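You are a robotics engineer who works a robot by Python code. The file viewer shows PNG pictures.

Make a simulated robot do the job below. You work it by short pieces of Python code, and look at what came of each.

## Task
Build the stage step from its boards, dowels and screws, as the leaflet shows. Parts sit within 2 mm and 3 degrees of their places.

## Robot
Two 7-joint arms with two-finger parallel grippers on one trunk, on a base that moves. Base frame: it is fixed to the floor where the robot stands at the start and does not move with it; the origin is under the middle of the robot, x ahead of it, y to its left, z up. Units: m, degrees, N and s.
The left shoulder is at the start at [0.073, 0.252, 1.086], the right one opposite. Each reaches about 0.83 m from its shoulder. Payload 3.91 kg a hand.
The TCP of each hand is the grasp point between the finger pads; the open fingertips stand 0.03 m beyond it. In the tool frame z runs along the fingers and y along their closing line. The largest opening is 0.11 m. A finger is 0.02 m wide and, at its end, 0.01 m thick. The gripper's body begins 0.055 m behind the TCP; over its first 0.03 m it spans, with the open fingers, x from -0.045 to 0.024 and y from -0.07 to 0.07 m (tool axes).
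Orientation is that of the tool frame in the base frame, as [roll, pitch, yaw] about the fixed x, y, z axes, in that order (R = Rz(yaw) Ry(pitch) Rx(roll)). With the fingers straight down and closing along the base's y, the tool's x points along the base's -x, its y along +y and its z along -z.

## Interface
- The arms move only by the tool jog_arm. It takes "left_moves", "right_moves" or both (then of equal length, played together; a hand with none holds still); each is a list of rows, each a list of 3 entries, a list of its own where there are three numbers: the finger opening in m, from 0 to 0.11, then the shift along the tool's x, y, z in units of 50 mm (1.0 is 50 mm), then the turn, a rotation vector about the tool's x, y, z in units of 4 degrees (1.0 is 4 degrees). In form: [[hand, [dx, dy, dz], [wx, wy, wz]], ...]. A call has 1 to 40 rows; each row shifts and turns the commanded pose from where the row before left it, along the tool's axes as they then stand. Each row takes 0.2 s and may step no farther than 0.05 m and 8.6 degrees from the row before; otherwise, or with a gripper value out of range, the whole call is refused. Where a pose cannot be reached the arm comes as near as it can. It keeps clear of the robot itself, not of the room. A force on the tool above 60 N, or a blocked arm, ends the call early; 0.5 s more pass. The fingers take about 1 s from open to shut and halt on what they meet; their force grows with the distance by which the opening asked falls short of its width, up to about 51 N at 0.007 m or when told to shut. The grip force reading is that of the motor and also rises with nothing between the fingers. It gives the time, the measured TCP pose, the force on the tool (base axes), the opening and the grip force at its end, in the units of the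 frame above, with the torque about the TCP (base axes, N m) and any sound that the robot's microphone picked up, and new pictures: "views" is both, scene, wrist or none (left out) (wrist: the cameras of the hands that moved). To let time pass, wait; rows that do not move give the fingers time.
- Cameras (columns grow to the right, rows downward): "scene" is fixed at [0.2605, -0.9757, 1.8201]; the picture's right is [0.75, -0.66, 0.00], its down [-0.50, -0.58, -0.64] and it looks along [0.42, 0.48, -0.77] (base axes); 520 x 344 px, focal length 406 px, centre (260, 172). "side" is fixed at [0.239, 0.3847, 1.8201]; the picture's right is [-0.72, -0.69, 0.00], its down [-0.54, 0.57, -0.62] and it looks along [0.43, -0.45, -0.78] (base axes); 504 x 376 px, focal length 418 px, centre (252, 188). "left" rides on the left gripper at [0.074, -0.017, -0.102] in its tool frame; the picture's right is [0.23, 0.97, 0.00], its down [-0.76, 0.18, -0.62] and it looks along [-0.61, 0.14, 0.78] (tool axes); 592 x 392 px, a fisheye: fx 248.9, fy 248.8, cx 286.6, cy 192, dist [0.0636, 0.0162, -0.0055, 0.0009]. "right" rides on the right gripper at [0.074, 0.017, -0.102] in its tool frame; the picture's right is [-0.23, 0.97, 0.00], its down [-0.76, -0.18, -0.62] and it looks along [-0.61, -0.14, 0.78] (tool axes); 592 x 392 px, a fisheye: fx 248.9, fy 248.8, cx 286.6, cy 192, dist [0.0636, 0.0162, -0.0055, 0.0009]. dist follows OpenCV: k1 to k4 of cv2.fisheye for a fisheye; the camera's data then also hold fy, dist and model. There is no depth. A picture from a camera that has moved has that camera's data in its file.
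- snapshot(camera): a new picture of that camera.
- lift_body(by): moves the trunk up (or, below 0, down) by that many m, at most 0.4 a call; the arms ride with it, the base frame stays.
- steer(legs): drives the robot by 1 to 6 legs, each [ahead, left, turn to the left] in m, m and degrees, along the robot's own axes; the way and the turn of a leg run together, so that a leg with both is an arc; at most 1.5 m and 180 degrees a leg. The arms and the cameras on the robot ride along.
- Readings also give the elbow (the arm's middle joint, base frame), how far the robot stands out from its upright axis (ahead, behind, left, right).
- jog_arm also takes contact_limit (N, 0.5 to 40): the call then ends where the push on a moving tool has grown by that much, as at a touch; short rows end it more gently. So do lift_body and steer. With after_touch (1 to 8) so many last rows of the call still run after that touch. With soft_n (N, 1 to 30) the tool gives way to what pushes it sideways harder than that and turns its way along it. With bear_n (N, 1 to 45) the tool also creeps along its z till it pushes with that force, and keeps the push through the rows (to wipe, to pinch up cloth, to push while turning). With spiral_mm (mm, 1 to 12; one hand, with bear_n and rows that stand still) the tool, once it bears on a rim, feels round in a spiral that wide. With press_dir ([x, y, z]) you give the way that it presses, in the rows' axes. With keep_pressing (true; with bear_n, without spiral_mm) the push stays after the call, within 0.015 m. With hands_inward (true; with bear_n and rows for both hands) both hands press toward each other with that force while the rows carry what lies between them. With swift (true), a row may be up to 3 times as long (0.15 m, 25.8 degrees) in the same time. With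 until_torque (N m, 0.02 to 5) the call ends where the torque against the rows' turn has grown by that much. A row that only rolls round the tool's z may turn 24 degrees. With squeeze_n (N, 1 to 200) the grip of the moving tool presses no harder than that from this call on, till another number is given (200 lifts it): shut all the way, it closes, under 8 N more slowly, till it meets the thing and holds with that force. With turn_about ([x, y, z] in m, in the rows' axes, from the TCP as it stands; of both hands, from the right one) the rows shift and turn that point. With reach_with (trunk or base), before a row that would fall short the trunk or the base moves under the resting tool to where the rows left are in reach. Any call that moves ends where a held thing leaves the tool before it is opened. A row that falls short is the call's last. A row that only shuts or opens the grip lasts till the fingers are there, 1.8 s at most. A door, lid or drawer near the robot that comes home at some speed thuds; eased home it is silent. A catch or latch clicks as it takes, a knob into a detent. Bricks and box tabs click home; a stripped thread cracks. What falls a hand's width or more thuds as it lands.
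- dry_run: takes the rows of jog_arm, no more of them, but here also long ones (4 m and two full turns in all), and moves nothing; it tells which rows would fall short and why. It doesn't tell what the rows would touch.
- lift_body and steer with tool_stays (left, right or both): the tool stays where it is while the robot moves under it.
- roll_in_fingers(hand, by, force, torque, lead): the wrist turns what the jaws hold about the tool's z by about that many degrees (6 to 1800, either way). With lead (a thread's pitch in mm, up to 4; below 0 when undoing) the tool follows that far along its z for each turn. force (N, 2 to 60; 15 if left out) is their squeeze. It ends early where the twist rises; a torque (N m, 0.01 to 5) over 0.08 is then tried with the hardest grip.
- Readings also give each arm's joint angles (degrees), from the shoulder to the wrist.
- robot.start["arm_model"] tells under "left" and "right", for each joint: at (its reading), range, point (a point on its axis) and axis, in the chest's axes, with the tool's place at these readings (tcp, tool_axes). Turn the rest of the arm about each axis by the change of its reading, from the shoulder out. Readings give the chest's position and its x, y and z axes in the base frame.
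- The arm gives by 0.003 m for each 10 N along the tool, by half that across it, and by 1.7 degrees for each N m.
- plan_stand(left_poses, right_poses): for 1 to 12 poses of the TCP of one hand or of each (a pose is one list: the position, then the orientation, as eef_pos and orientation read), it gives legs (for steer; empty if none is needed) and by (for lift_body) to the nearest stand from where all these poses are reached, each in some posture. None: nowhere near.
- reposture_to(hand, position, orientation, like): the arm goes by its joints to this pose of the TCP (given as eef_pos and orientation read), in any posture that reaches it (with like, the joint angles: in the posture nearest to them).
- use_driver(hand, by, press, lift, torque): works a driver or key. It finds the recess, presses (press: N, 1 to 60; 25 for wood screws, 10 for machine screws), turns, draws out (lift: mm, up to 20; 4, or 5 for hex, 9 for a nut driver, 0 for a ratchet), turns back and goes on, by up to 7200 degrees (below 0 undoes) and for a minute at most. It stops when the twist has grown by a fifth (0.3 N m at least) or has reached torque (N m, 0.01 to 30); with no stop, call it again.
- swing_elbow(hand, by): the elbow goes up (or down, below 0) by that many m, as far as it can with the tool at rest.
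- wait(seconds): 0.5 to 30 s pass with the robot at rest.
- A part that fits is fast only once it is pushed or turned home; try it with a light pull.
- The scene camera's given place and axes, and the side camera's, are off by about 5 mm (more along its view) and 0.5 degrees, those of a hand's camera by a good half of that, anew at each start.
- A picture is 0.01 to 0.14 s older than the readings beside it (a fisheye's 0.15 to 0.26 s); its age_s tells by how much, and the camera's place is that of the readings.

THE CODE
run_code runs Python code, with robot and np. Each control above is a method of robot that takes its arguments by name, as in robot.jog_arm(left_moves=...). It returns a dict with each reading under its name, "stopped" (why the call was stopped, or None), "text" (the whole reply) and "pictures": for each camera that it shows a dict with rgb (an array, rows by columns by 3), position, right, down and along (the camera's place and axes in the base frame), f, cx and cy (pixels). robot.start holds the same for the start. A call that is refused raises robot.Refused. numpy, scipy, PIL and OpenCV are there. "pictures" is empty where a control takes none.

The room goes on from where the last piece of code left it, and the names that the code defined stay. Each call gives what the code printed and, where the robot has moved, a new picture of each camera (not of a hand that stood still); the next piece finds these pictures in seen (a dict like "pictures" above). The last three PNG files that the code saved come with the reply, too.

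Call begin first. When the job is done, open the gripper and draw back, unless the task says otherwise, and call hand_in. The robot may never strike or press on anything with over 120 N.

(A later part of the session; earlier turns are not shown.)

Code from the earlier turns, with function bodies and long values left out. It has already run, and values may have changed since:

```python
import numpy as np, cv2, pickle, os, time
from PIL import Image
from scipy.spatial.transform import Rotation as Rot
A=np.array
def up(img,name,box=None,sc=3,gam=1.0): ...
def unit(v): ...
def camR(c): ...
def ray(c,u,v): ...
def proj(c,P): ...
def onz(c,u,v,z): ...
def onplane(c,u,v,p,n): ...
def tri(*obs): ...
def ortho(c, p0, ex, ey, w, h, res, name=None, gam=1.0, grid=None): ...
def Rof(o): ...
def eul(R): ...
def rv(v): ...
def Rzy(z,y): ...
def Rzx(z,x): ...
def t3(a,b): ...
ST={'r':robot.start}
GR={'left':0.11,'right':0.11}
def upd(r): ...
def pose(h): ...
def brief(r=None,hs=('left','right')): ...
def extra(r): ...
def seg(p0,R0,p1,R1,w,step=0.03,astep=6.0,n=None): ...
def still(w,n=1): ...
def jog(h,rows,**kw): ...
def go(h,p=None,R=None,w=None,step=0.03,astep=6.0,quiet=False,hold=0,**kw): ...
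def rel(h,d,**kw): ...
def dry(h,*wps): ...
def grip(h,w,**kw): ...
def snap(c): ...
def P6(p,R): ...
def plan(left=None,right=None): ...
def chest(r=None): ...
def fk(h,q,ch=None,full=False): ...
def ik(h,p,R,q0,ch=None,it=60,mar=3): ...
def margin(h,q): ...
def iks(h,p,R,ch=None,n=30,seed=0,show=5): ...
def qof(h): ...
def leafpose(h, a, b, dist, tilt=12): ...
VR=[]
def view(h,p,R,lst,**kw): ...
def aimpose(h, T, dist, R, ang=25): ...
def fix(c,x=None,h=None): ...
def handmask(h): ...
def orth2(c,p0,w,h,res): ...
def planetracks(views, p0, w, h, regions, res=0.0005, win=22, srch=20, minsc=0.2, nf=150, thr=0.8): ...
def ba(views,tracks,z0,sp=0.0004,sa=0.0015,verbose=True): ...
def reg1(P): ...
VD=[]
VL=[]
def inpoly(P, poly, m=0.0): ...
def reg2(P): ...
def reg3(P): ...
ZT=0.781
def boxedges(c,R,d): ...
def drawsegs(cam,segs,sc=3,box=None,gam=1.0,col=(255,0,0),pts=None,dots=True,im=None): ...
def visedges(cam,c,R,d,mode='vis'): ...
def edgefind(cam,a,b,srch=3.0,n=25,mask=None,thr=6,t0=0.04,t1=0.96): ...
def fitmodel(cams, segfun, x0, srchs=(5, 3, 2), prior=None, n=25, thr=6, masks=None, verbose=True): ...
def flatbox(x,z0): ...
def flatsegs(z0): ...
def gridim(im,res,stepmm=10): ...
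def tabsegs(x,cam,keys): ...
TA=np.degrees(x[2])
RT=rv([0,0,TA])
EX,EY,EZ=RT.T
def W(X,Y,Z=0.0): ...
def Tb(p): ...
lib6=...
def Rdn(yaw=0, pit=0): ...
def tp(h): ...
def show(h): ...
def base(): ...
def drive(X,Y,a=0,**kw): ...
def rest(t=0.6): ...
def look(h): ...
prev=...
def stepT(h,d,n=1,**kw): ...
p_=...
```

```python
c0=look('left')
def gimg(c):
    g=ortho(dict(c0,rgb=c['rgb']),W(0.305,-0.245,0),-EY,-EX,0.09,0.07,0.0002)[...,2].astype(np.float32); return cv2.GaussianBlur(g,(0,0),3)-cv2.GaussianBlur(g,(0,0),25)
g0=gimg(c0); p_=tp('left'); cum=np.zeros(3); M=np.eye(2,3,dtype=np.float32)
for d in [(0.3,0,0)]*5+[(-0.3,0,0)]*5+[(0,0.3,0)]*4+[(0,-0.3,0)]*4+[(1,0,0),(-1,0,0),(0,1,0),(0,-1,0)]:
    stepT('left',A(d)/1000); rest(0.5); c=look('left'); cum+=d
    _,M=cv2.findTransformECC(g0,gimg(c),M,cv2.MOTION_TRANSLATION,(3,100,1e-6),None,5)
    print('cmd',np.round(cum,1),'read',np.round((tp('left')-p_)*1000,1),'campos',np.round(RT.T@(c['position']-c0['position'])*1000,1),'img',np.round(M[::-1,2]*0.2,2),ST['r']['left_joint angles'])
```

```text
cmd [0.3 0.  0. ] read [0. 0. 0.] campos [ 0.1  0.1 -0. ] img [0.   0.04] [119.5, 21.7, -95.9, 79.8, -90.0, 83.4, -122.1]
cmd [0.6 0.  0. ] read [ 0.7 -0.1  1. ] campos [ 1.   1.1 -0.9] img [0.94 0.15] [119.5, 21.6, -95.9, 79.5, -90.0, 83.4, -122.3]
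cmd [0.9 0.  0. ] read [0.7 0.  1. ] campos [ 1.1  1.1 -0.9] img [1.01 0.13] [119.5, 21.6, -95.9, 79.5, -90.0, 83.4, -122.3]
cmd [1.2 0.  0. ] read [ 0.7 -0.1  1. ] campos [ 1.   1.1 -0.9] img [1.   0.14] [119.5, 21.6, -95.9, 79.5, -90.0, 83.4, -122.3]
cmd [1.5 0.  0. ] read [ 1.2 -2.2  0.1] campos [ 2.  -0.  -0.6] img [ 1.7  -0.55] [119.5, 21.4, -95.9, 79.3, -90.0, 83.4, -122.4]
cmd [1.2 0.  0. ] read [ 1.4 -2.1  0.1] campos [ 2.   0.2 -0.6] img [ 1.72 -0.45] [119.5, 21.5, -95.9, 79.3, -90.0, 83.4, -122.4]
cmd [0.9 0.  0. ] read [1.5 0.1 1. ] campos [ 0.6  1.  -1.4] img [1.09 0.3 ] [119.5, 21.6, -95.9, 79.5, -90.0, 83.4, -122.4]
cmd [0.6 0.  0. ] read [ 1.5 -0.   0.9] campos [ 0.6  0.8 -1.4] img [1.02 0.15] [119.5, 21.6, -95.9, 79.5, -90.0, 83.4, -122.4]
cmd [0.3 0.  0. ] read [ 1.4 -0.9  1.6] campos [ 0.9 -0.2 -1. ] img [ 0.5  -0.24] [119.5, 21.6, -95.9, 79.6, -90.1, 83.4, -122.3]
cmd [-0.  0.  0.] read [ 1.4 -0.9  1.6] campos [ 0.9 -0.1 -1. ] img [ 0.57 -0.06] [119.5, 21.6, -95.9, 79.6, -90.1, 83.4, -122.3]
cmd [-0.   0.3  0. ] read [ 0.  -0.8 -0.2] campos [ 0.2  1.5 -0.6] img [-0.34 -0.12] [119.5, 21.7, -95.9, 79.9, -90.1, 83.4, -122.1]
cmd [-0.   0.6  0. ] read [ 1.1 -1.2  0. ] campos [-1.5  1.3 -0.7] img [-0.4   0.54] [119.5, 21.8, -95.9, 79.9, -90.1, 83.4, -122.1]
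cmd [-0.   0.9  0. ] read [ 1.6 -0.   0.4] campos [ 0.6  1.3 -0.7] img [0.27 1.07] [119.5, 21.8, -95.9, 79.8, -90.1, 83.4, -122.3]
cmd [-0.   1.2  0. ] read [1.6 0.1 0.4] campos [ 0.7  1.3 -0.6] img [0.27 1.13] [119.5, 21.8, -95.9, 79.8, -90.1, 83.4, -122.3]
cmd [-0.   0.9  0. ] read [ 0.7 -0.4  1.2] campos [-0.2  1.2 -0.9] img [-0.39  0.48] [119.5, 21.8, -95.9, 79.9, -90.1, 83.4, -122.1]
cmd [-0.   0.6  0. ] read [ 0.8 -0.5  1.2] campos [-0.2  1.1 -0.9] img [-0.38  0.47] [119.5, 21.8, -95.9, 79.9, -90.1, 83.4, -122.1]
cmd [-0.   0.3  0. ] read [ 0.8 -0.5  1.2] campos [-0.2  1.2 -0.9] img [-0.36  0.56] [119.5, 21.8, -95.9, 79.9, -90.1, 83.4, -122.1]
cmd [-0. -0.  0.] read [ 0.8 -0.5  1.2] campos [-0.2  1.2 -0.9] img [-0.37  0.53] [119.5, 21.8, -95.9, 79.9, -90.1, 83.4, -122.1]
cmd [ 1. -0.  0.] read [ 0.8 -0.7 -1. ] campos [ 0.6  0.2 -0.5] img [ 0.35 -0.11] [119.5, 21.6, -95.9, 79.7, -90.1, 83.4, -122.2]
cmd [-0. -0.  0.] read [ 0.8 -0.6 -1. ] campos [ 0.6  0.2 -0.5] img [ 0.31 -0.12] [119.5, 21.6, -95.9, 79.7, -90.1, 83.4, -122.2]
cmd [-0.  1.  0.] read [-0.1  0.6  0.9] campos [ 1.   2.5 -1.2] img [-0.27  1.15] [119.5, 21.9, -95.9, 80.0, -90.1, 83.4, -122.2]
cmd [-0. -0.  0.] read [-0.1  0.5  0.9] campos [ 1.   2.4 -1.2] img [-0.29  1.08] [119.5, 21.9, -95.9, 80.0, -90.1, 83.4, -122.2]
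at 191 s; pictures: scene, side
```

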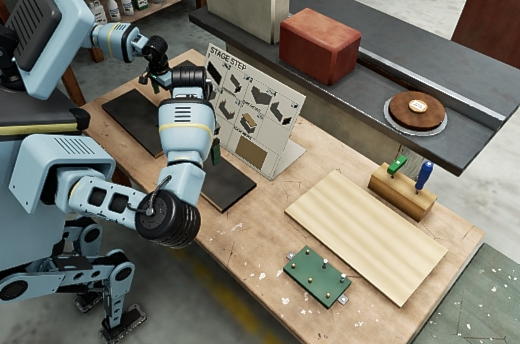

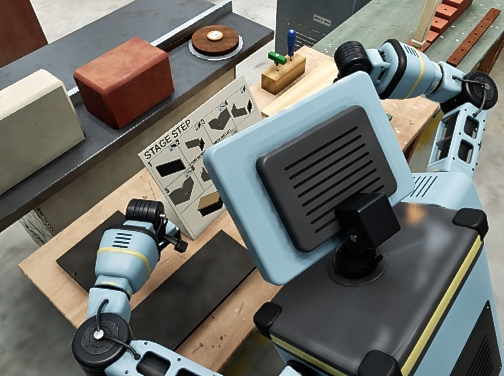

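```python
HE={}
for h,lst in (('left',VL),('right',VR+VD)):
    t=A([c['tR'].T@(c['position']-c['tp']) for c in lst]); Rm=Rot.from_matrix([c['tR'].T@camR(c) for c in lst]); 
    HE[h]=(t.mean(0),Rm.mean().as_matrix()); print(h,t.mean(0)*1000,t.std(0)*1000,np.degrees((Rm*Rm.mean().inv()).as_rotvec().std(0))); print(HE[h][1].T)
lib7 = r'''
CMD={}
def camtcp(c):
    raw=c.get('raw',c); h=c['h']; Rc=camR(raw); U,_,Vt=np.linalg.svd(Rc); R=U@Vt@HE[h][1].T
    return A(raw['position'])-R@HE[h][0],R
def rmix(R0,R1,a): return R0@Rot.from_rotvec(a*Rot.from_matrix(R0.T@R1).as_rotvec()).as_matrix()
def meas(h):
    c=look(h); p,R=camtcp(c); p2,R2=pose(h); return 0.7*p+0.3*p2,rmix(R,R2,0.4)
def sync(h=None,a=1.0):
    for h in ([h] if h else ['left','right']):
        p,R=meas(h)
        if a>=1 or h not in CMD: CMD[h]=(p,R)
        else: CMD[h]=(CMD[h][0]+a*(p-CMD[h][0]),rmix(CMD[h][1],R,a))
def integ(p,R,rows):
    for w,d,r in rows: p=p+R@(A(d)*0.05); R=R@rv(A(r)*4)
    return p,R
def prof(p0,R0,p1,R1,w,step,astep,n=None):
    d=A(p1,float)-p0; rvv=Rot.from_matrix(R0.T@R1).as_rotvec(); m=max(np.linalg.norm(d)/step,np.degrees(np.linalg.norm(rvv))/astep)
    if n is None: n=max(1,int(np.ceil(m+(1.0 if m>2 else 0)-1e-9)))
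    wt=np.ones(n)
    if n>3: wt[0]=wt[-1]=0.5
    wt/=wt.sum(); rows=[]; R=R0.copy()
    for a in wt:
        rows.append([float(w),(R.T@d*a/0.05).tolist(),(np.degrees(rvv*a)/4).tolist()]); R=R@Rot.from_rotvec(rvv*a).as_matrix()
    return rows
SPECIAL=('bear_n','soft_n','spiral_mm','turn_about','reach_with')
def play(h,rows,free=True,**kw):
    r=jog(h,rows,**kw); bad=r.get('stopped') or 'out of reach' in r['text'] or any(k in kw for k in SPECIAL)
    if bad: sync(h)
    else:
        CMD[h]=integ(*CMD[h],rows)
        if free:
            p,R=meas(h); e=np.linalg.norm(p-CMD[h][0]); a=0.25 if e<0.003 else 0.6
            CMD[h]=(CMD[h][0]+a*(p-CMD[h][0]),rmix(CMD[h][1],R,0.25))
    return r
def go(h,p=None,R=None,w=None,step=0.03,astep=6.0,quiet=False,hold=0,free=True,**kw):
    p0,R0=CMD[h]; p=p0 if p is None else A(p,float); R=R0 if R is None else R; w=GR[h] if w is None else w
    r=play(h,prof(p0,R0,p,R,w,step,astep)+still(w,hold),free,**kw)
    p1,R1=pose(h); e=np.linalg.norm(p1-p)*1000; ea=np.degrees(np.linalg.norm(Rot.from_matrix(R1.T@R).as_rotvec()))
    if not quiet or r.get('stopped') or e>4 or ea>2:
        print('go err %.1fmm %.1fdeg'%(e,ea),end=' '); show(h); extra(r)
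    return r
def rel(h,d,**kw): return go(h,CMD[h][0]+RT@A(d,float),**kw)
def extra(r):
    keys=('clock','left_','right_','trunk travel','robot x','stands out','chest ','left joints allow','right joints allow')
    for l in r['text'].split('\n'):
        if not l.startswith(keys): print('  >',l)
def grip(h,w,hold=0,**kw):
    r=jog(h,still(w,1+hold),**kw); show(h); extra(r); return r
def drive(X,Y,a=0,**kw):
    b=base(); d=rv([0,0,-b[2]])@A([X-b[0],Y-b[1],0]); da=a-b[2]
    if abs(da)>3: legs=[[float(d[0]),float(d[1]),0.0],[0.0,0.0,float(da)]]
    else: legs=[[float(d[0]),float(d[1]),float(da)]]
    r=upd(robot.steer(legs=legs,**kw)); print('base',base(),r['stopped']); extra(r); rest(0.5); sync(); return r
def repost(h,p,R,like=None):
    kw={} if like is None else {'like':[float(x) for x in like]}
    r=upd(robot.reposture_to(hand=h,position=[float(x) for x in p],orientation=[float(x) for x in eul(R)],**kw)); rest(0.5); sync(); show(h); extra(r); return r
def dry(h,*wps):
    p0,R0=CMD[h]; rows=[]
    for p,R in wps:
        rr=seg(p0,R0,p,R,GR[h],0.08,15); rows+=rr; p0,R0=A(p,float),R; print(len(rows),end=' ')
    r=robot.dry_run(**{h+'_moves':rows}); print(r['text']); return r
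'''
open('lib7.py','w').write(lib7); exec(lib7)
sync()
go('left',W(0.28,-0.25,0.035),Rdn(),step=0.01)
r=go('left',W(0.225,-0.25,0.035),Rdn(),step=0.004,hold=0,contact_limit=15)
```

```text
left [  73.1443  -17.7043 -102.0662] [0.921  0.9345 0.8295] [0.1069 0.0906 0.0811]
[[ 0.227   0.9739 -0.0002]
 [-0.7617  0.1774 -0.6232]
 [-0.6069  0.1416  0.7821]]
right [  72.5845   16.8956 -103.1498] [0.8798 1.2605 1.0107] [0.102  0.0964 0.0745]
[[-0.2273  0.9738 -0.0002]
 [-0.7616 -0.1779 -0.6232]
 [-0.6069 -0.1415  0.7821]]
go err 0.7mm 0.3deg left T [ 280.2 -250.6   35.2] z [ 0.002  0.    -1.   ] y [-0.004  1.    -0.   ] F [-0.7 -0.  -0.2] M [-0.   -0.01 -0.03] w 0.1099 g 0.1 q [116, 22, -97, 82, -93, 80, -120]
go err 3.4mm 0.2deg left T [ 224.8 -253.2   36. ] z [ 0.002  0.    -1.   ] y [-0.003  1.    -0.   ] F [2.5 0.  0.5] M [ 0.02 -0.04  0.  ] w 0.1099 g 0.0 q [118, 27, -99, 97, -94, 80, -110]
at 196 s; pictures: scene, left, side
```

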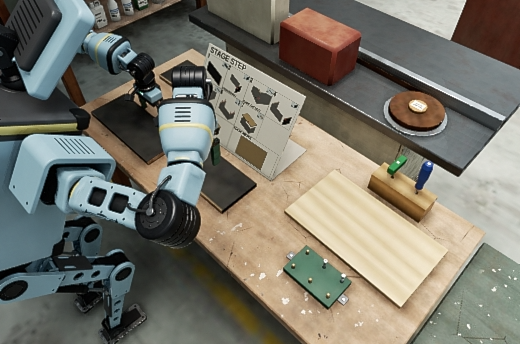

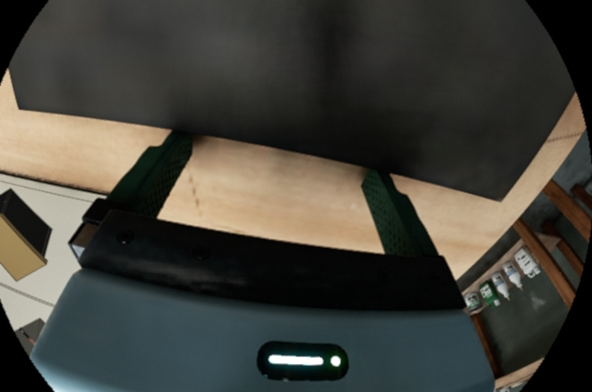

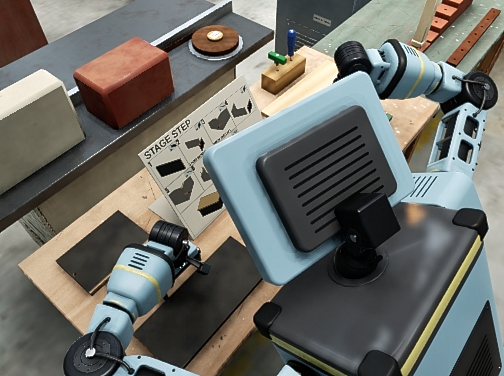

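```python
go('left',W(0.17,-0.25,0.035),Rdn(),step=0.004,contact_limit=15)
rel('left',[0.015,0,0],quiet=True); rel('left',[0,0.04,0.13],quiet=True)
drive(-0.215,-0.40)
Rp=Rdn(0,28); tip=W(0.565,-0.183,0.012); pA_=tip-0.03*Rp[:,2]
dry('left',(pA_+A([0,0,0.08]),Rp),(pA_,Rp),(pA_-0.2*EX,Rp))
```

```text
go err 3.3mm 0.3deg left T [ 172.1 -252.5   34.5] z [ 0.003  0.    -1.   ] y [-0.004  1.    -0.   ] F [1.5 0.2 0.5] M [ 0.01 -0.01  0.03] w 0.1099 g 0.2 q [117, 30, -100, 109, -97, 80, -100]
base [-0.2172 -0.4029 -0.0492] None
4 5 8 every row is in reach
at 204 s; pictures: scene, right, left, side
```

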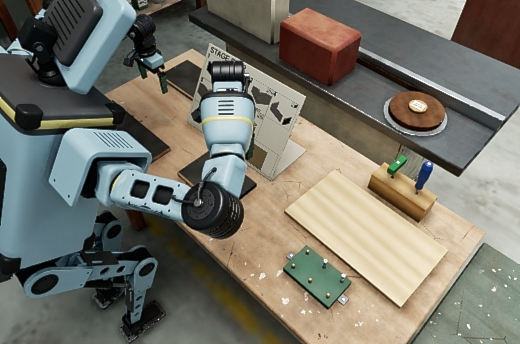

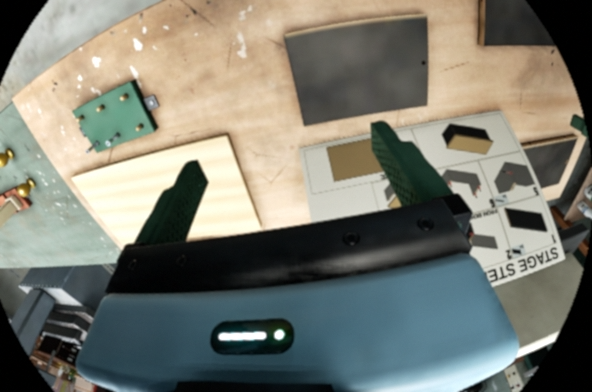

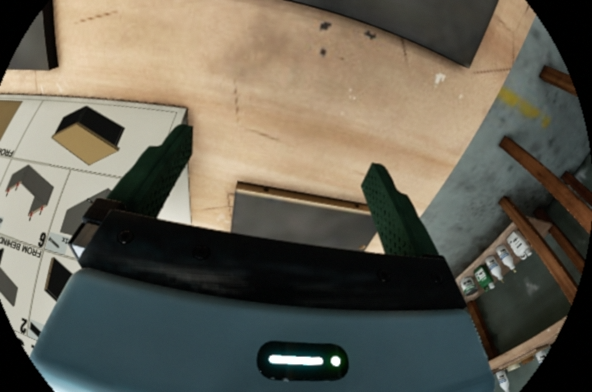

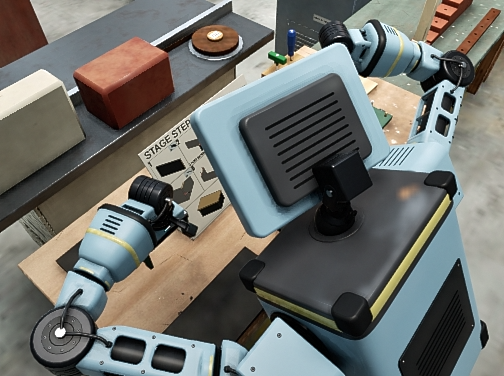

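```python
tip=W(0.565,-0.183,0.009); pA_=tip-0.03*Rp[:,2]
go('left',pA_+A([0,0,0.08]),Rp,quiet=True)
go('left',pA_,Rp,step=0.01,contact_limit=8)
go('left',pA_-0.10*EX,Rp,step=0.004,contact_limit=15)
```

```text
go err 1.0mm 0.2deg left T [ 551.3 -182.1   35.7] z [ 0.466  0.002 -0.885] y [-0.002  1.     0.002] F [0.3 0.1 0.2] M [-0.   -0.02  0.  ] w 0.1099 g 0.0 q [113, 17, -94, 43, -105, 55, -148]
go err 0.9mm 0.0deg left T [ 451.5 -183.6   35.2] z [ 0.469 -0.    -0.883] y [0.001 1.    0.   ] F [ 1.1 -0.9  1.4] M [ 0.01 -0.02  0.  ] w 0.1099 g 0.1 q [117, 35, -101, 84, -116, 60, -122]
at 216 s; pictures: scene, left, side
```

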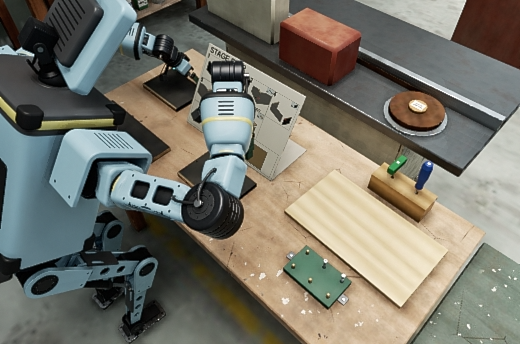

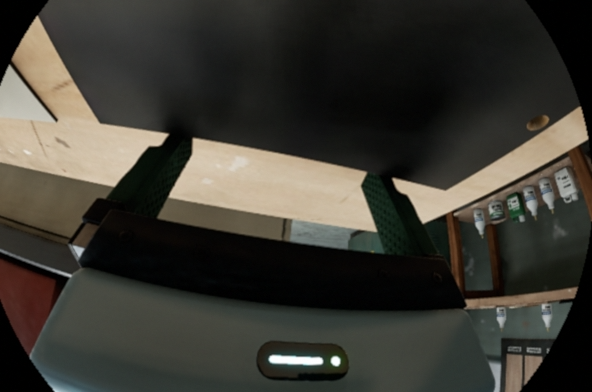

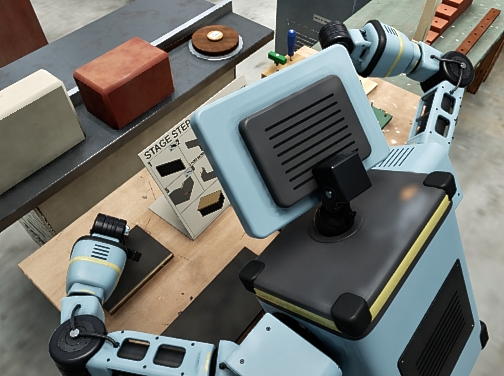

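```python
go('left',W(0.472,-0.183,0.036),Rdn(),step=0.01,quiet=True)
go('left',W(0.38,-0.183,0.035),Rdn(),step=0.004,contact_limit=15)
rel('left',[0.012,0,0],quiet=True); rel('left',[0,0,0.12],quiet=True)
drive(-0.34,-0.40)
go('left',W(0.188,-0.253,0.12),Rdn(),quiet=True)
c=look('left'); up(c,'a.png',sc=2)
x,ob=fitmodel([c],flatsegs(ZT),np.r_[W(0.085,-0.2535)[:2],np.radians(TA),0.152,0.363,0.0175],(12,6,3,2),prior=[1,1,1,1e-5,1e-5,1e-5]); print(Tb([x[0],x[1],ZT]),np.degrees(x[2])-TA)
Image.fromarray(drawsegs(c,visedges(c,*flatbox(x,ZT)),2)).save('a.png')
```

```text
go err 0.6mm 0.2deg left T [ 380.3 -183.5   35.3] z [ 0.003  0.002 -1.   ] y [-0.001  1.     0.002] F [ 0.2  0.1 -1.1] M [0.01 0.02 0.  ] w 0.1099 g 0.1 q [117, 34, -97, 79, -92, 80, -134]
base [-0.3385 -0.3987  0.1508] None
fit n 52 med 0.05 px
[ 0.0822 -0.2632  0.    ] 0.20878402977619803
at 228 s; pictures: scene, right, left, side, a.png
```

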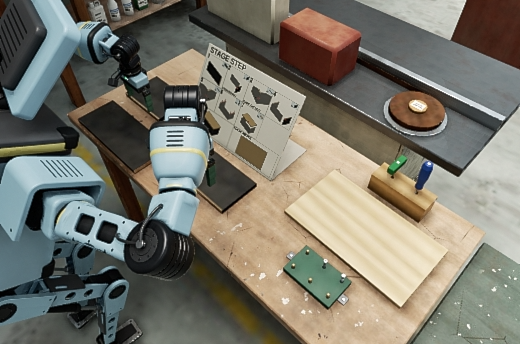

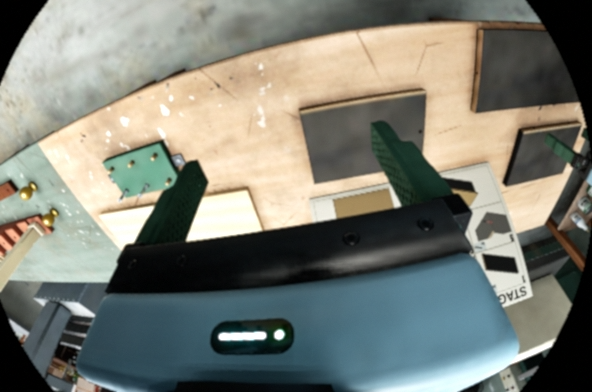

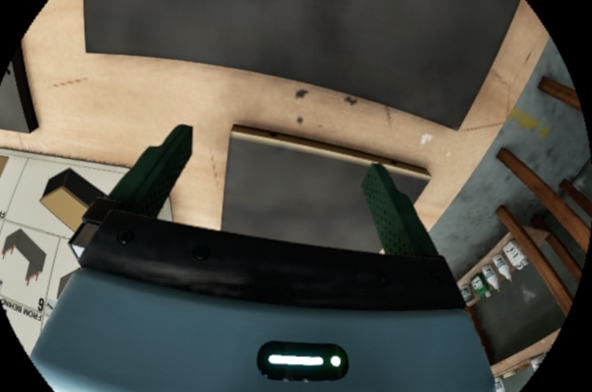

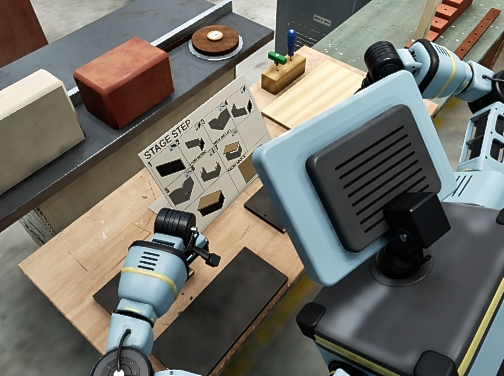

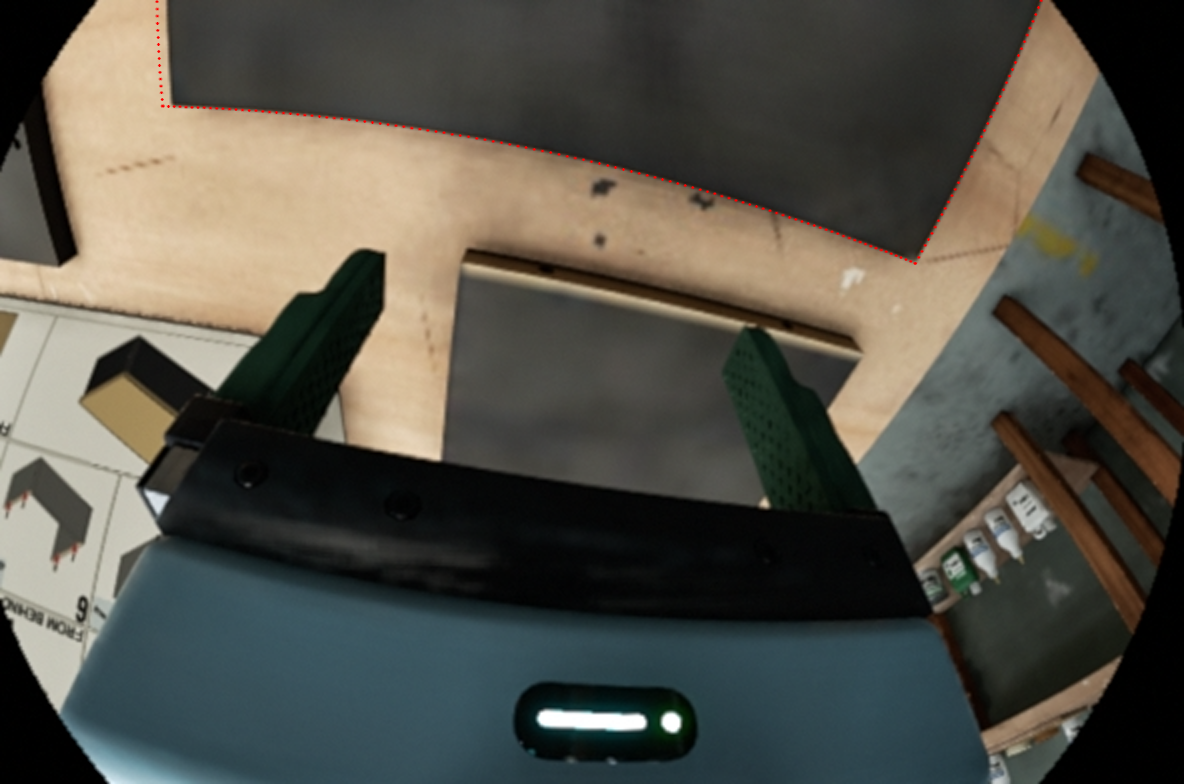

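```python
def shot(h): rest(0.5); return look(h)
def fitflat(cams,X,Y,yaw,dims,srchs=(12,6,3,2),name='a.png'):
    x,ob=fitmodel(cams,flatsegs(ZT),np.r_[W(X,Y)[:2],np.radians(TA+yaw),dims],srchs,prior=[1,1,1,1e-5,1e-5,1e-5]); t=Tb([x[0],x[1],ZT]); print('flat at',t[:2],np.degrees(x[2])-TA)
    if name: Image.fromarray(np.vstack([drawsegs(c,visedges(c,*flatbox(x,ZT)),2,(0,0,592,250)) for c in cams])).save(name)
    return t[0],t[1],np.degrees(x[2])-TA
c=shot('left'); X_,Y_,a_=fitflat([c],0.083,-0.258,0,[0.1518,0.363,0.0175])
go('left',W(0.188,Y_,0.035),Rdn(),step=0.01,contact_limit=8)
go('left',W(0.11,Y_,0.035),Rdn(),step=0.003,contact_limit=15)
rel('left',[0.012,0,0],quiet=True); rel('left',[0,0,0.05],quiet=True)
go('left',W(0.03,Y_,0.2),Rdn(0,-8),quiet=True)
c=shot('left'); print(fitflat([c],0.022,Y_,0,[0.1518,0.363,0.0175],name='b.png'))
```

```text
fit n 60 med 0.05 px
flat at [ 0.0865 -0.2574] 0.20368403174643834
go err 2.2mm 0.1deg left T [ 186.6 -257.2   36.7] z [-0.002 -0.    -1.   ] y [-0.001  1.     0.   ] F [-0.4 -0.5 -0.3] M [ 0.01 -0.01  0.01] w 0.1099 g 0.0 q [116, 31, -98, 95, -95, 80, -116]
go err 1.5mm 0.0deg left T [ 108.6 -257.2   35.7] z [ 0.  0. -1.] y [0.001 1.    0.   ] F [ 2.1 -0.8  0.9] M [ 0.04 -0.01 -0.05] w 0.1099 g 0.0 q [116, 37, -98, 113, -98, 81, -103]
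fit n 94 med 0.07 px
flat at [ 0.023  -0.2565] -0.006660995796801572
(np.float64(0.02301643542345701), np.float64(-0.2564600727006886), np.float64(-0.006660995796801572))
at 242 s; pictures: scene, left, side, a.png, b.png
```

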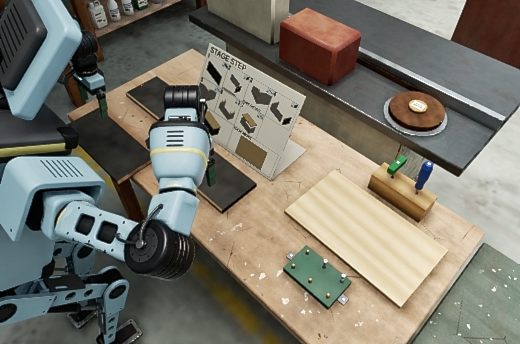

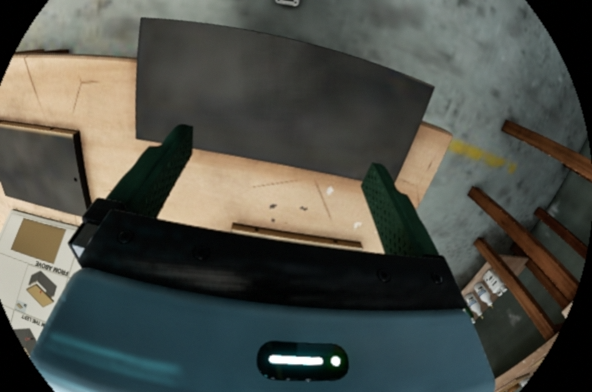

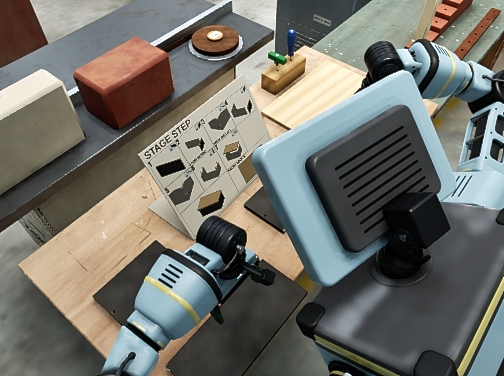

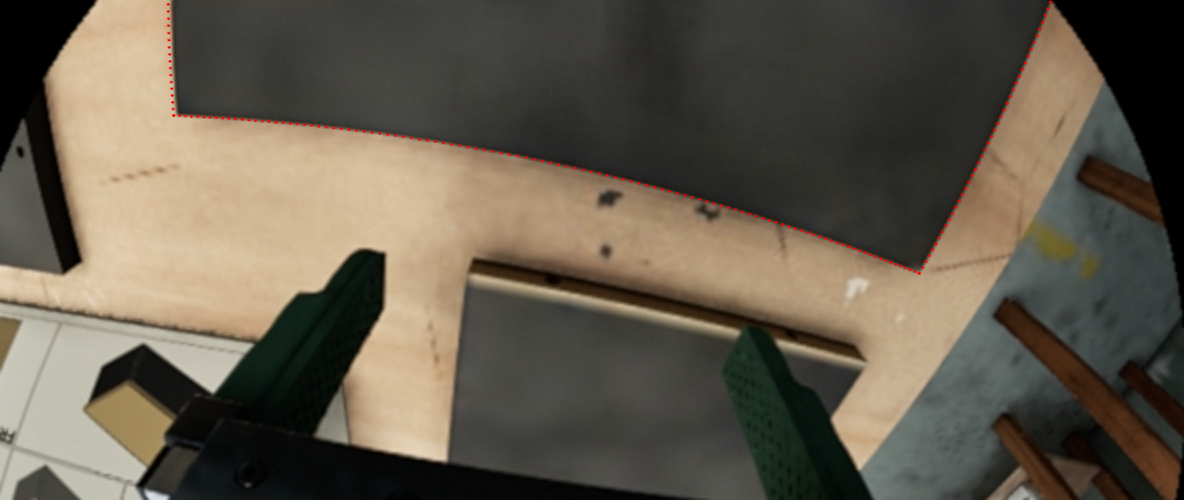

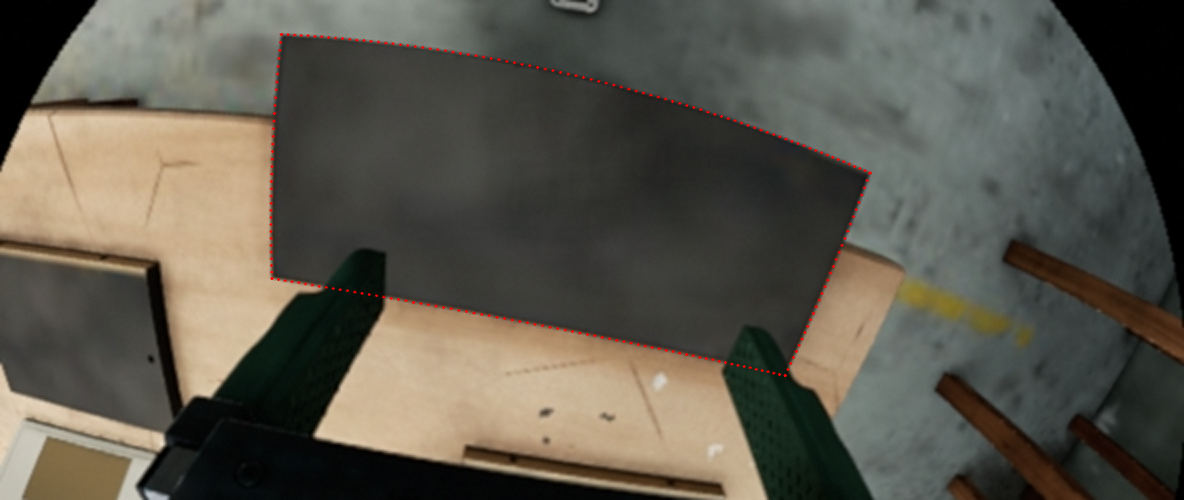

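```python
go('left',W(0.0,-0.02,0.27),Rdn(),quiet=True)
drive(-0.58,-0.12)
def Rh(cs):  # level, fingers away from the robot; cs=+1 camera on the left
    return Rzx(EX,cs*EY)
for cs in (1,-1):
    print('cs',cs)
    o=iks('right',W(-0.036,-0.2565,0.009),Rh(cs),n=40,show=4)
    Rv=Rzx(-EZ,cs*EY)
    for m,q,el in o[:4]:
        out=[]
        for p,R in [(W(-0.11,-0.2565,0.009),Rh(cs)),(W(-0.036,-0.2565,0.12),Rh(cs)),(W(-0.036,-0.2565,0.2),rmix(Rh(cs),Rv,0.33)),(W(-0.036,-0.2565,0.2),rmix(Rh(cs),Rv,0.66)),(W(-0.036,-0.2565,0.2),Rv)]:
            q,ok=ik('right',p,R,q); out.append((ok,int(margin('right',q).min())))
        print('   ',out,np.round(q))
show('right'); print(ST['r']['stands out'])
```

```text
base [-0.5806 -0.1219 -0.3492] None
cs 1
  m 37 [ 34.  15. -37. 107. 117.  41. -16.] el [ 0.04 -0.08  0.76]
  m 37 [ 39.  21. -44. 107. 118.  47. -11.] el [ 0.06 -0.11  0.77]
  m 37 [ 47.  27. -55. 107. 121.  56.  -5.] el [ 0.1  -0.14  0.8 ]
  m 37 [ 40.  21. -45. 107. 118.  48. -11.] el [ 0.07 -0.11  0.78]
    [(True, 26), (True, 21), (True, 5), (False, 3), (False, 3)] [128. -20.  78.  12. 101. 112. -83.]
    [(True, 26), (True, 21), (True, 3), (False, 3), (False, 3)] [128. -20.  78.  12. 101. 112. -83.]
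    [(True, 26), (True, 21), (True, 3), (False, 3), (False, 3)] [128. -20.  78.  12. 101. 112. -83.]
    [(True, 26), (True, 21), (True, 3), (False, 3), (False, 3)] [128. -20.  78.  12. 101. 112. -83.]
cs -1
  m 37 [ 55.  31. -66. 107. -56. -64.   1.] el [ 0.14 -0.16  0.82]
  m 37 [ 46.  26. -54. 107. -59. -55.  -5.] el [ 0.1  -0.14  0.79]
  m 37 [ 39.  20. -44. 107. -62. -47. -11.] el [ 0.06 -0.11  0.77]
  m 37 [ 39.  20. -44. 107. -62. -47. -11.] el [ 0.06 -0.11  0.77]
    [(True, 26), (True, 21), (True, 13), (True, 5), (True, 3)] [ 113.   25.  -65.   90.   83. -112.  -29.]
    [(True, 26), (True, 21), (True, 12), (True, 3), (True, 3)] [ 113.   25.  -65.   90.   83. -112.  -29.]
    [(True, 26), (True, 21), (True, 12), (True, 5), (True, 3)] [ 113.   25.  -65.   90.   83. -112.  -29.]
    [(True, 26), (True, 21), (True, 12), (True, 5), (True, 3)] [ 113.   25.  -65.   90.   83. -112.  -29.]
right T [-205.7 -500.6  300.4] z [-0.003  0.    -1.   ] y [0.01 1.   0.  ] F [-0.  -0.1  0.2] M [-0.03  0.02  0.  ] w 0.11 g 0.0 q [-8, 106, 66, 119, 115, -106, 46]
[0.432, 0.306, 0.647, 0.637]
at 249 s; pictures: scene, right, left, side
```

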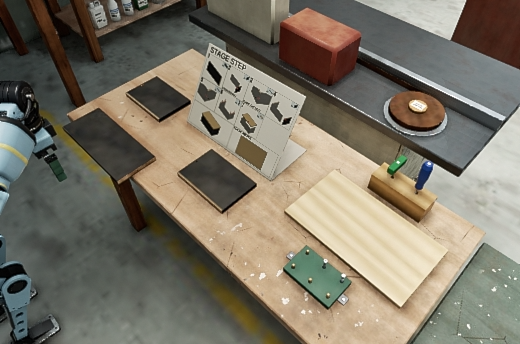

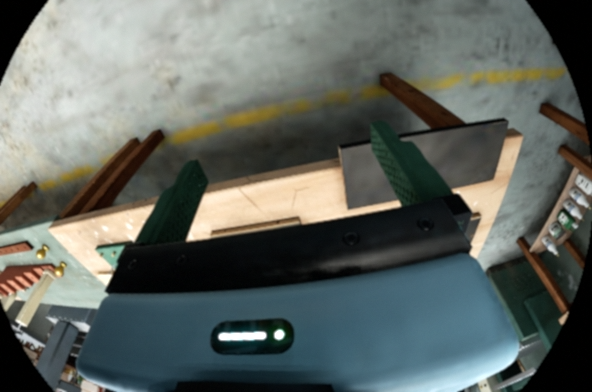

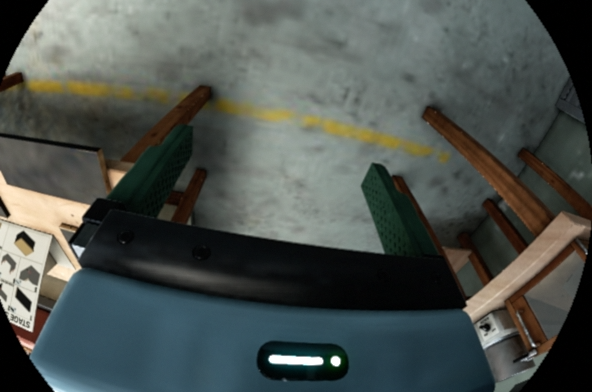

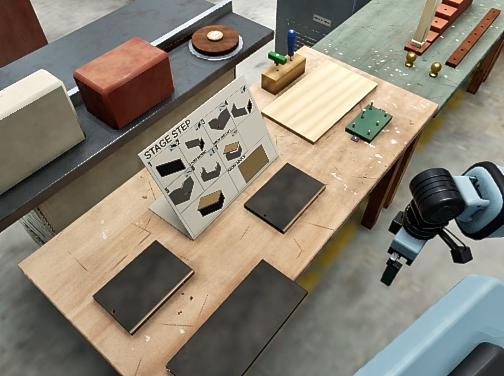

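```python
cs=-1; Rv=Rzx(-EZ,cs*EY)
dry('right',(W(-0.13,-0.3,0.2),Rv),(W(-0.13,-0.2565,0.12),Rh(cs)),(W(-0.12,-0.2565,0.009),Rh(cs)),(W(-0.036,-0.2565,0.009),Rh(cs)),(W(-0.036,-0.2565,0.15),Rh(cs)),(W(-0.06,-0.3,0.22),Rv))
def ikopt(h,p,R,q0,ch=None,n=25):
    q,ok=ik(h,p,R,q0,ch)
    if not ok: return q,ok
    cost=lambda q:np.sum(np.exp(-margin(h,q)/15))
    for k in range(n):
        P,RR,pts,ax=fk(h,q,ch,True); J=np.r_[np.cross(ax,P-pts).T,ax.T]; nv=np.linalg.svd(J)[2][-1]; best=None
        for s_ in(-6,6):
            q2,o2=ik(h,p,R,q+s_*nv,ch)
            if o2 and cost(q2)<cost(q)-1e-5: best=q2
        if best is None: break
        q=best
    return q,True
def follow(h,q,wps,ch=None,verbose=True):
    q=A(q,float); p0,R0=wps[0]; worst=999
    for p,R in wps:
        n=max(1,int(max(np.linalg.norm(A(p)-p0)/0.05,np.degrees(Rot.from_matrix(R0.T@R).magnitude())/15)))
        for a in np.arange(1,n+1)/n:
            q,ok=ikopt(h,p0+a*(A(p)-p0),rmix(R0,R,a),q,ch,6); worst=min(worst,margin(h,q).min() if ok else -1)
        p0,R0=A(p),R
        if verbose: print('   ',ok,int(margin(h,q).min()),np.round(q),'el',np.round(Tb(fk(h,q,ch,True)[2][3]),2))
    return worst,q
follow('right',[55,31,-66,107,-56,-64,1],[(W(-0.12,-0.2565,0.009),Rh(cs)),(W(-0.036,-0.2565,0.009),Rh(cs)),(W(-0.036,-0.2565,0.15),Rh(cs)),(W(-0.06,-0.3,0.22),Rv)])
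```

```text
7 13 15 17 19 25 right hand would fall short: row 11, 12, 13, 14, 15, 16, 17, 18, 19 (row 11: joint 4 at its end (1 is at the shoulder); short by 0.008 m and 8.0 degrees; another posture of the arm reaches the last pose; with reach_with the robot looks for a place from which the rows are in reach)
    True 25 [ 32.  27. -52. 119. -68. -57.  -8.] el [-0.49 -0.51 -0.  ]
    True 36 [ 47.  27. -56. 107. -59. -57.  -4.] el [-0.41 -0.51  0.02]
    True 18 [ 53.  25. -47. 126. -38. -66. -31.] el [-0.37 -0.5   0.03]
    True 23 [140.  36. -98.  97. 105. -91. -30.] el [-0.24 -0.55  0.39]
at 249 s; pictures: scene, side
```

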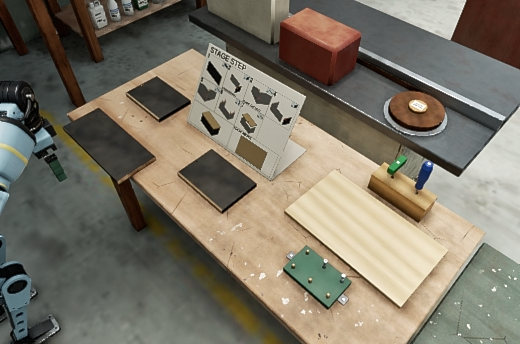

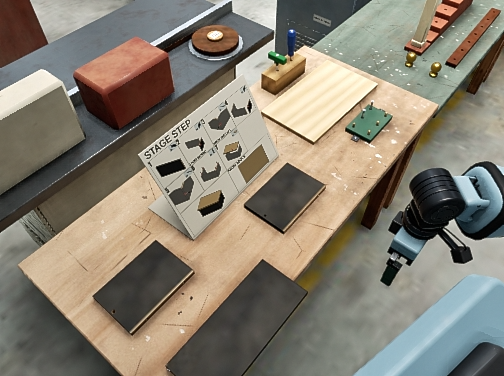

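```python
p=W(-0.15,-0.3,0.2); R=rmix(Rh(cs),Rv,0.5)
w_,q=follow('right',[55,31,-66,107,-56,-64,1],[(W(-0.12,-0.2565,0.009),Rh(cs)),(p,R)])
repost('right',p,R,q)
dry('right',(W(-0.12,-0.2565,0.009),Rh(cs)),(W(-0.036,-0.2565,0.009),Rh(cs)),(W(-0.036,-0.2565,0.10),Rh(cs)),(W(-0.06,-0.3,0.22),Rv))
```

```text
True 25 [ 32.  27. -52. 119. -68. -57.  -8.] el [-0.49 -0.51 -0.  ]
    False 3 [ 106.   43.  -66.  141.   49. -107.   -7.] el [-0.25 -0.58  0.25]
Traceback (most recent call last):
  File "code34", line 4, in <module>
    repost('right',p,R,q)
    ~~~~~~^^^^^^^^^^^^^^^
Refused: it found no way there; nothing moved
at 249 s; pictures: scene, side
```

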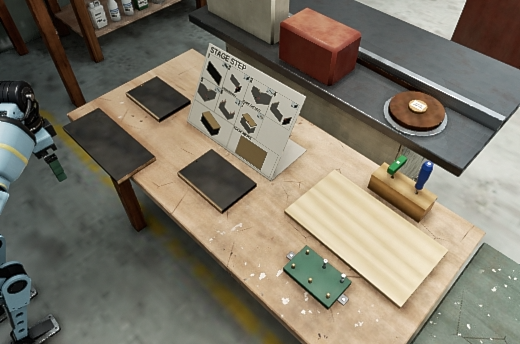

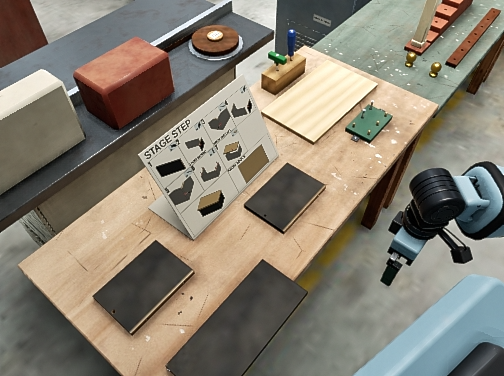

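```python
drive(-0.66,-0.12)
p=W(-0.16,-0.3,0.24)
w_,q=follow('right',[55,31,-66,107,-56,-64,1],[(W(-0.12,-0.2565,0.009),Rh(cs)),(W(-0.10,-0.2565,0.1),Rh(cs)),(p,Rv)])
try:
    repost('right',p,Rv,q)
    dry('right',(W(-0.11,-0.2565,0.1),Rh(cs)),(W(-0.12,-0.2565,0.009),Rh(cs)),(W(-0.036,-0.2565,0.009),Rh(cs)),(W(-0.036,-0.2565,0.10),Rh(cs)),(W(-0.14,-0.3,0.24),Rv))
except robot.Refused as e: print(e)
```

```text
base [-0.6602 -0.1224 -0.2492] None
    True 35 [ 46.  28. -55. 108. -59. -57.  -5.] el [-0.49 -0.51  0.02]
    True 25 [ 52.  27. -51. 118. -44. -61. -20.] el [-0.46 -0.51  0.03]
    True 21 [141.  39. -96. 102. 107. -94. -27.] el [-0.33 -0.56  0.4 ]
right T [-159.8 -299.9  239.7] z [ 0.002  0.    -1.   ] y [-1.    -0.001 -0.002] F [-0.7 -0.8  0.2] M [-0.02  0.02  0.01] w 0.11 g 0.0 q [137, 39, -91, 102, 104, -96, -27]
6 8 10 12 18 every row is in reach
at 257 s; pictures: scene, right, left, side
```

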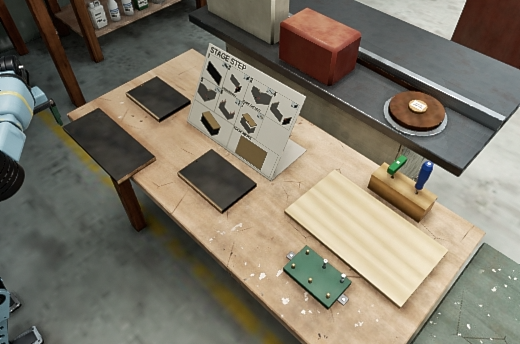

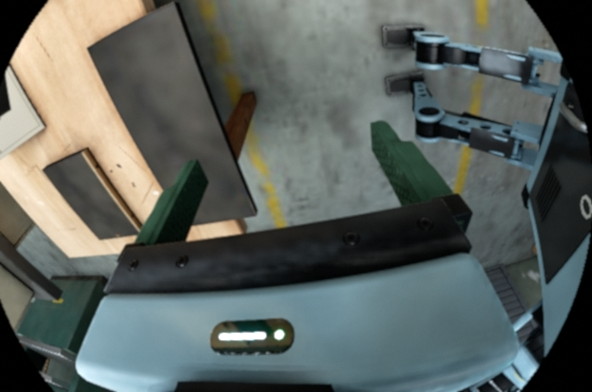

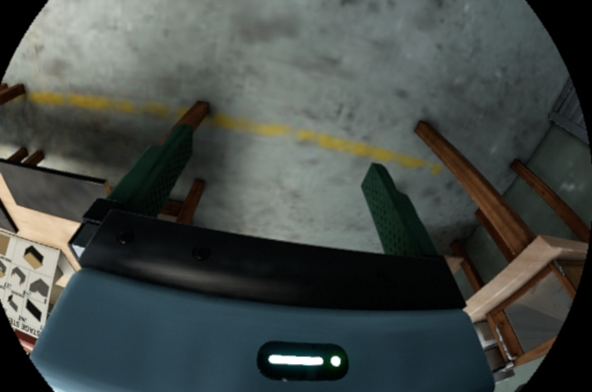

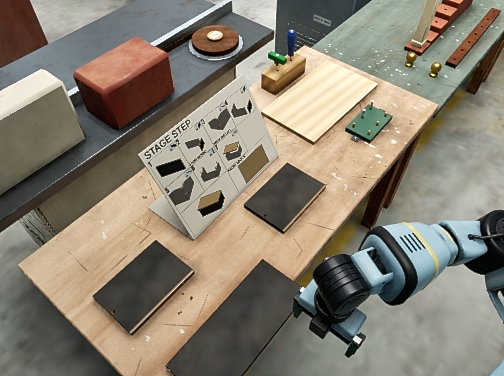

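```python
go('right',W(-0.12,-0.2565,0.1),Rh(cs),w=0.05,quiet=True)
go('right',W(-0.11,-0.2565,0.009),Rh(cs))
c=shot('right')
cLf=W(0.023,-0.2565,0.0088)
Image.fromarray(drawsegs(c,visedges(c,cLf,RT,A([0.1518,0.363,0.0175]))+[(W(0,0,0),W(0,-0.6,0))],2,gam=0.7)).save('a.png')
```

```text
go err 1.4mm 0.3deg right T [-111.4 -256.8    9. ] z [ 1.    -0.004 -0.002] y [-0.002  0.    -1.   ] F [-0.6  0.4  0.4] M [-0.03  0.01 -0.01] w 0.0498 g 0.1 q [98, 29, -121, 106, -34, -92, 31]
at 263 s; pictures: scene, right, side, a.png
```

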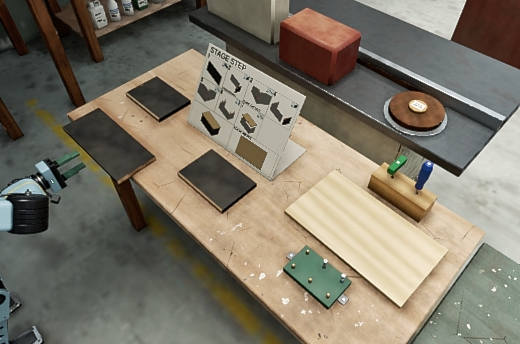

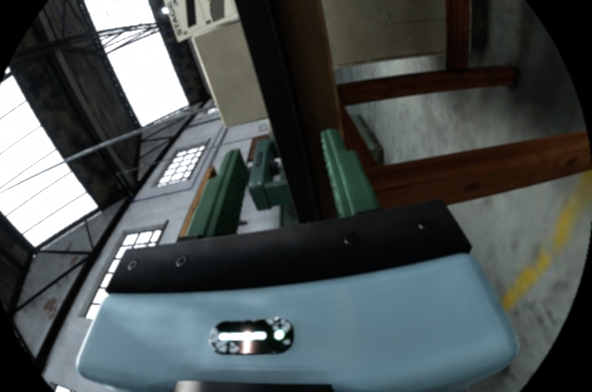

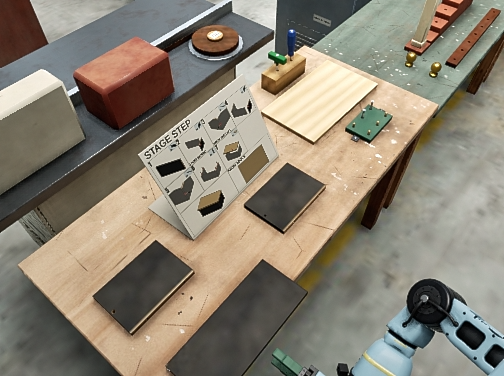

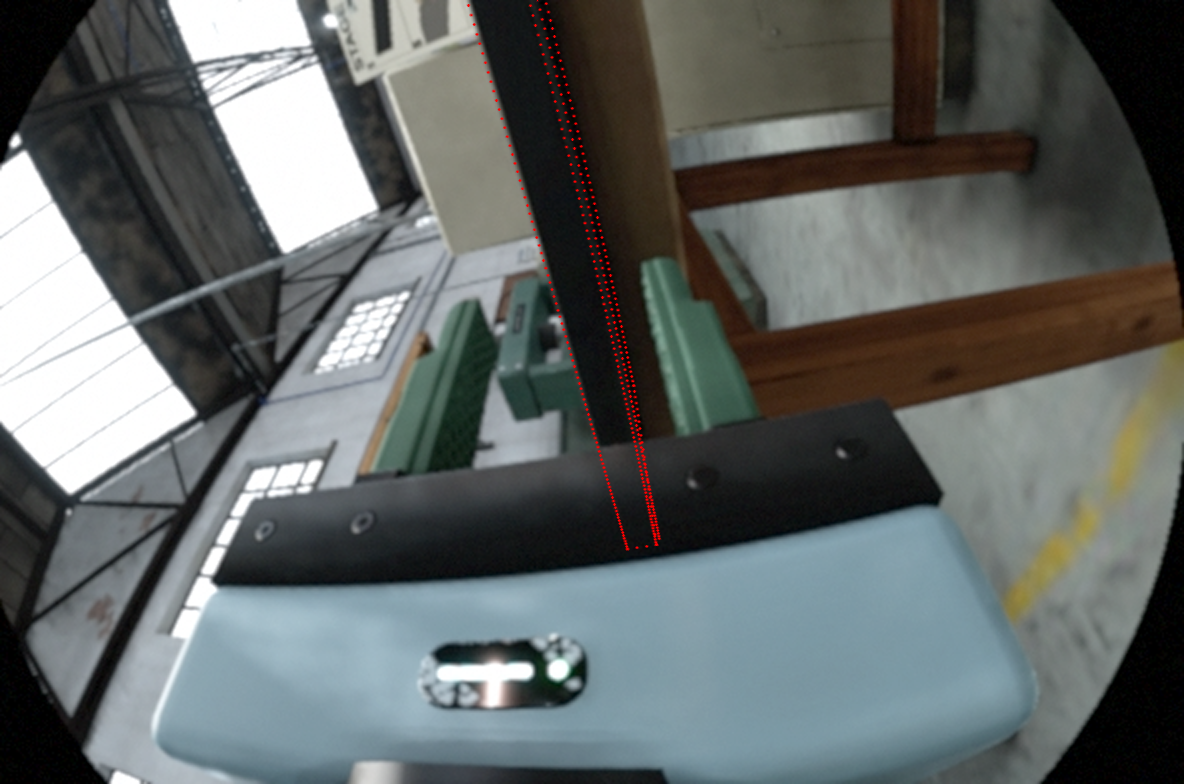

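```python
go('right',W(-0.036,-0.2565,0.0095),Rh(cs),step=0.005,contact_limit=6)
grip('right',0.024); grip('right',0.0,hold=2)
r=rel('right',[0,0,0.03],step=0.005,hold=3); 
```

```text
go err 2.8mm 0.2deg right T [ -38.6 -255.9    9. ] z [ 1.    -0.001 -0.003] y [-0.003 -0.002 -1.   ] F [ 0.7 -0.4 -0.3] M [ 0.01 -0.   -0.01] w 0.0498 g 0.0 q [101, 26, -119, 93, -30, -81, 34]
right T [ -38.6 -255.8    9. ] z [ 1.    -0.001 -0.003] y [-0.003 -0.002 -1.   ] F [-0.9  0.2 -0.4] M [-0.01  0.03  0.03] w 0.0239 g 0.0 q [101, 26, -119, 93, -30, -81, 34]
right T [ -37.1 -256.3    9.4] z [ 1.    -0.003 -0.003] y [-0.003  0.    -1.   ] F [-1.1 -0.4  0.9] M [ 0.04 -0.15  0.04] w 0.0176 g 51.7 q [101, 26, -118, 93, -30, -81, 34]
go err 1.3mm 0.2deg right T [ -37.5 -255.9   39.1] z [ 1.    -0.003 -0.003] y [-0.003  0.    -1.   ] F [ 0.2 -0.7 -6.1] M [ 0.01  0.42 -0.02] w 0.0176 g 50.8 q [104, 27, -118, 98, -27, -82, 32]
at 271 s; pictures: scene, right, side
```

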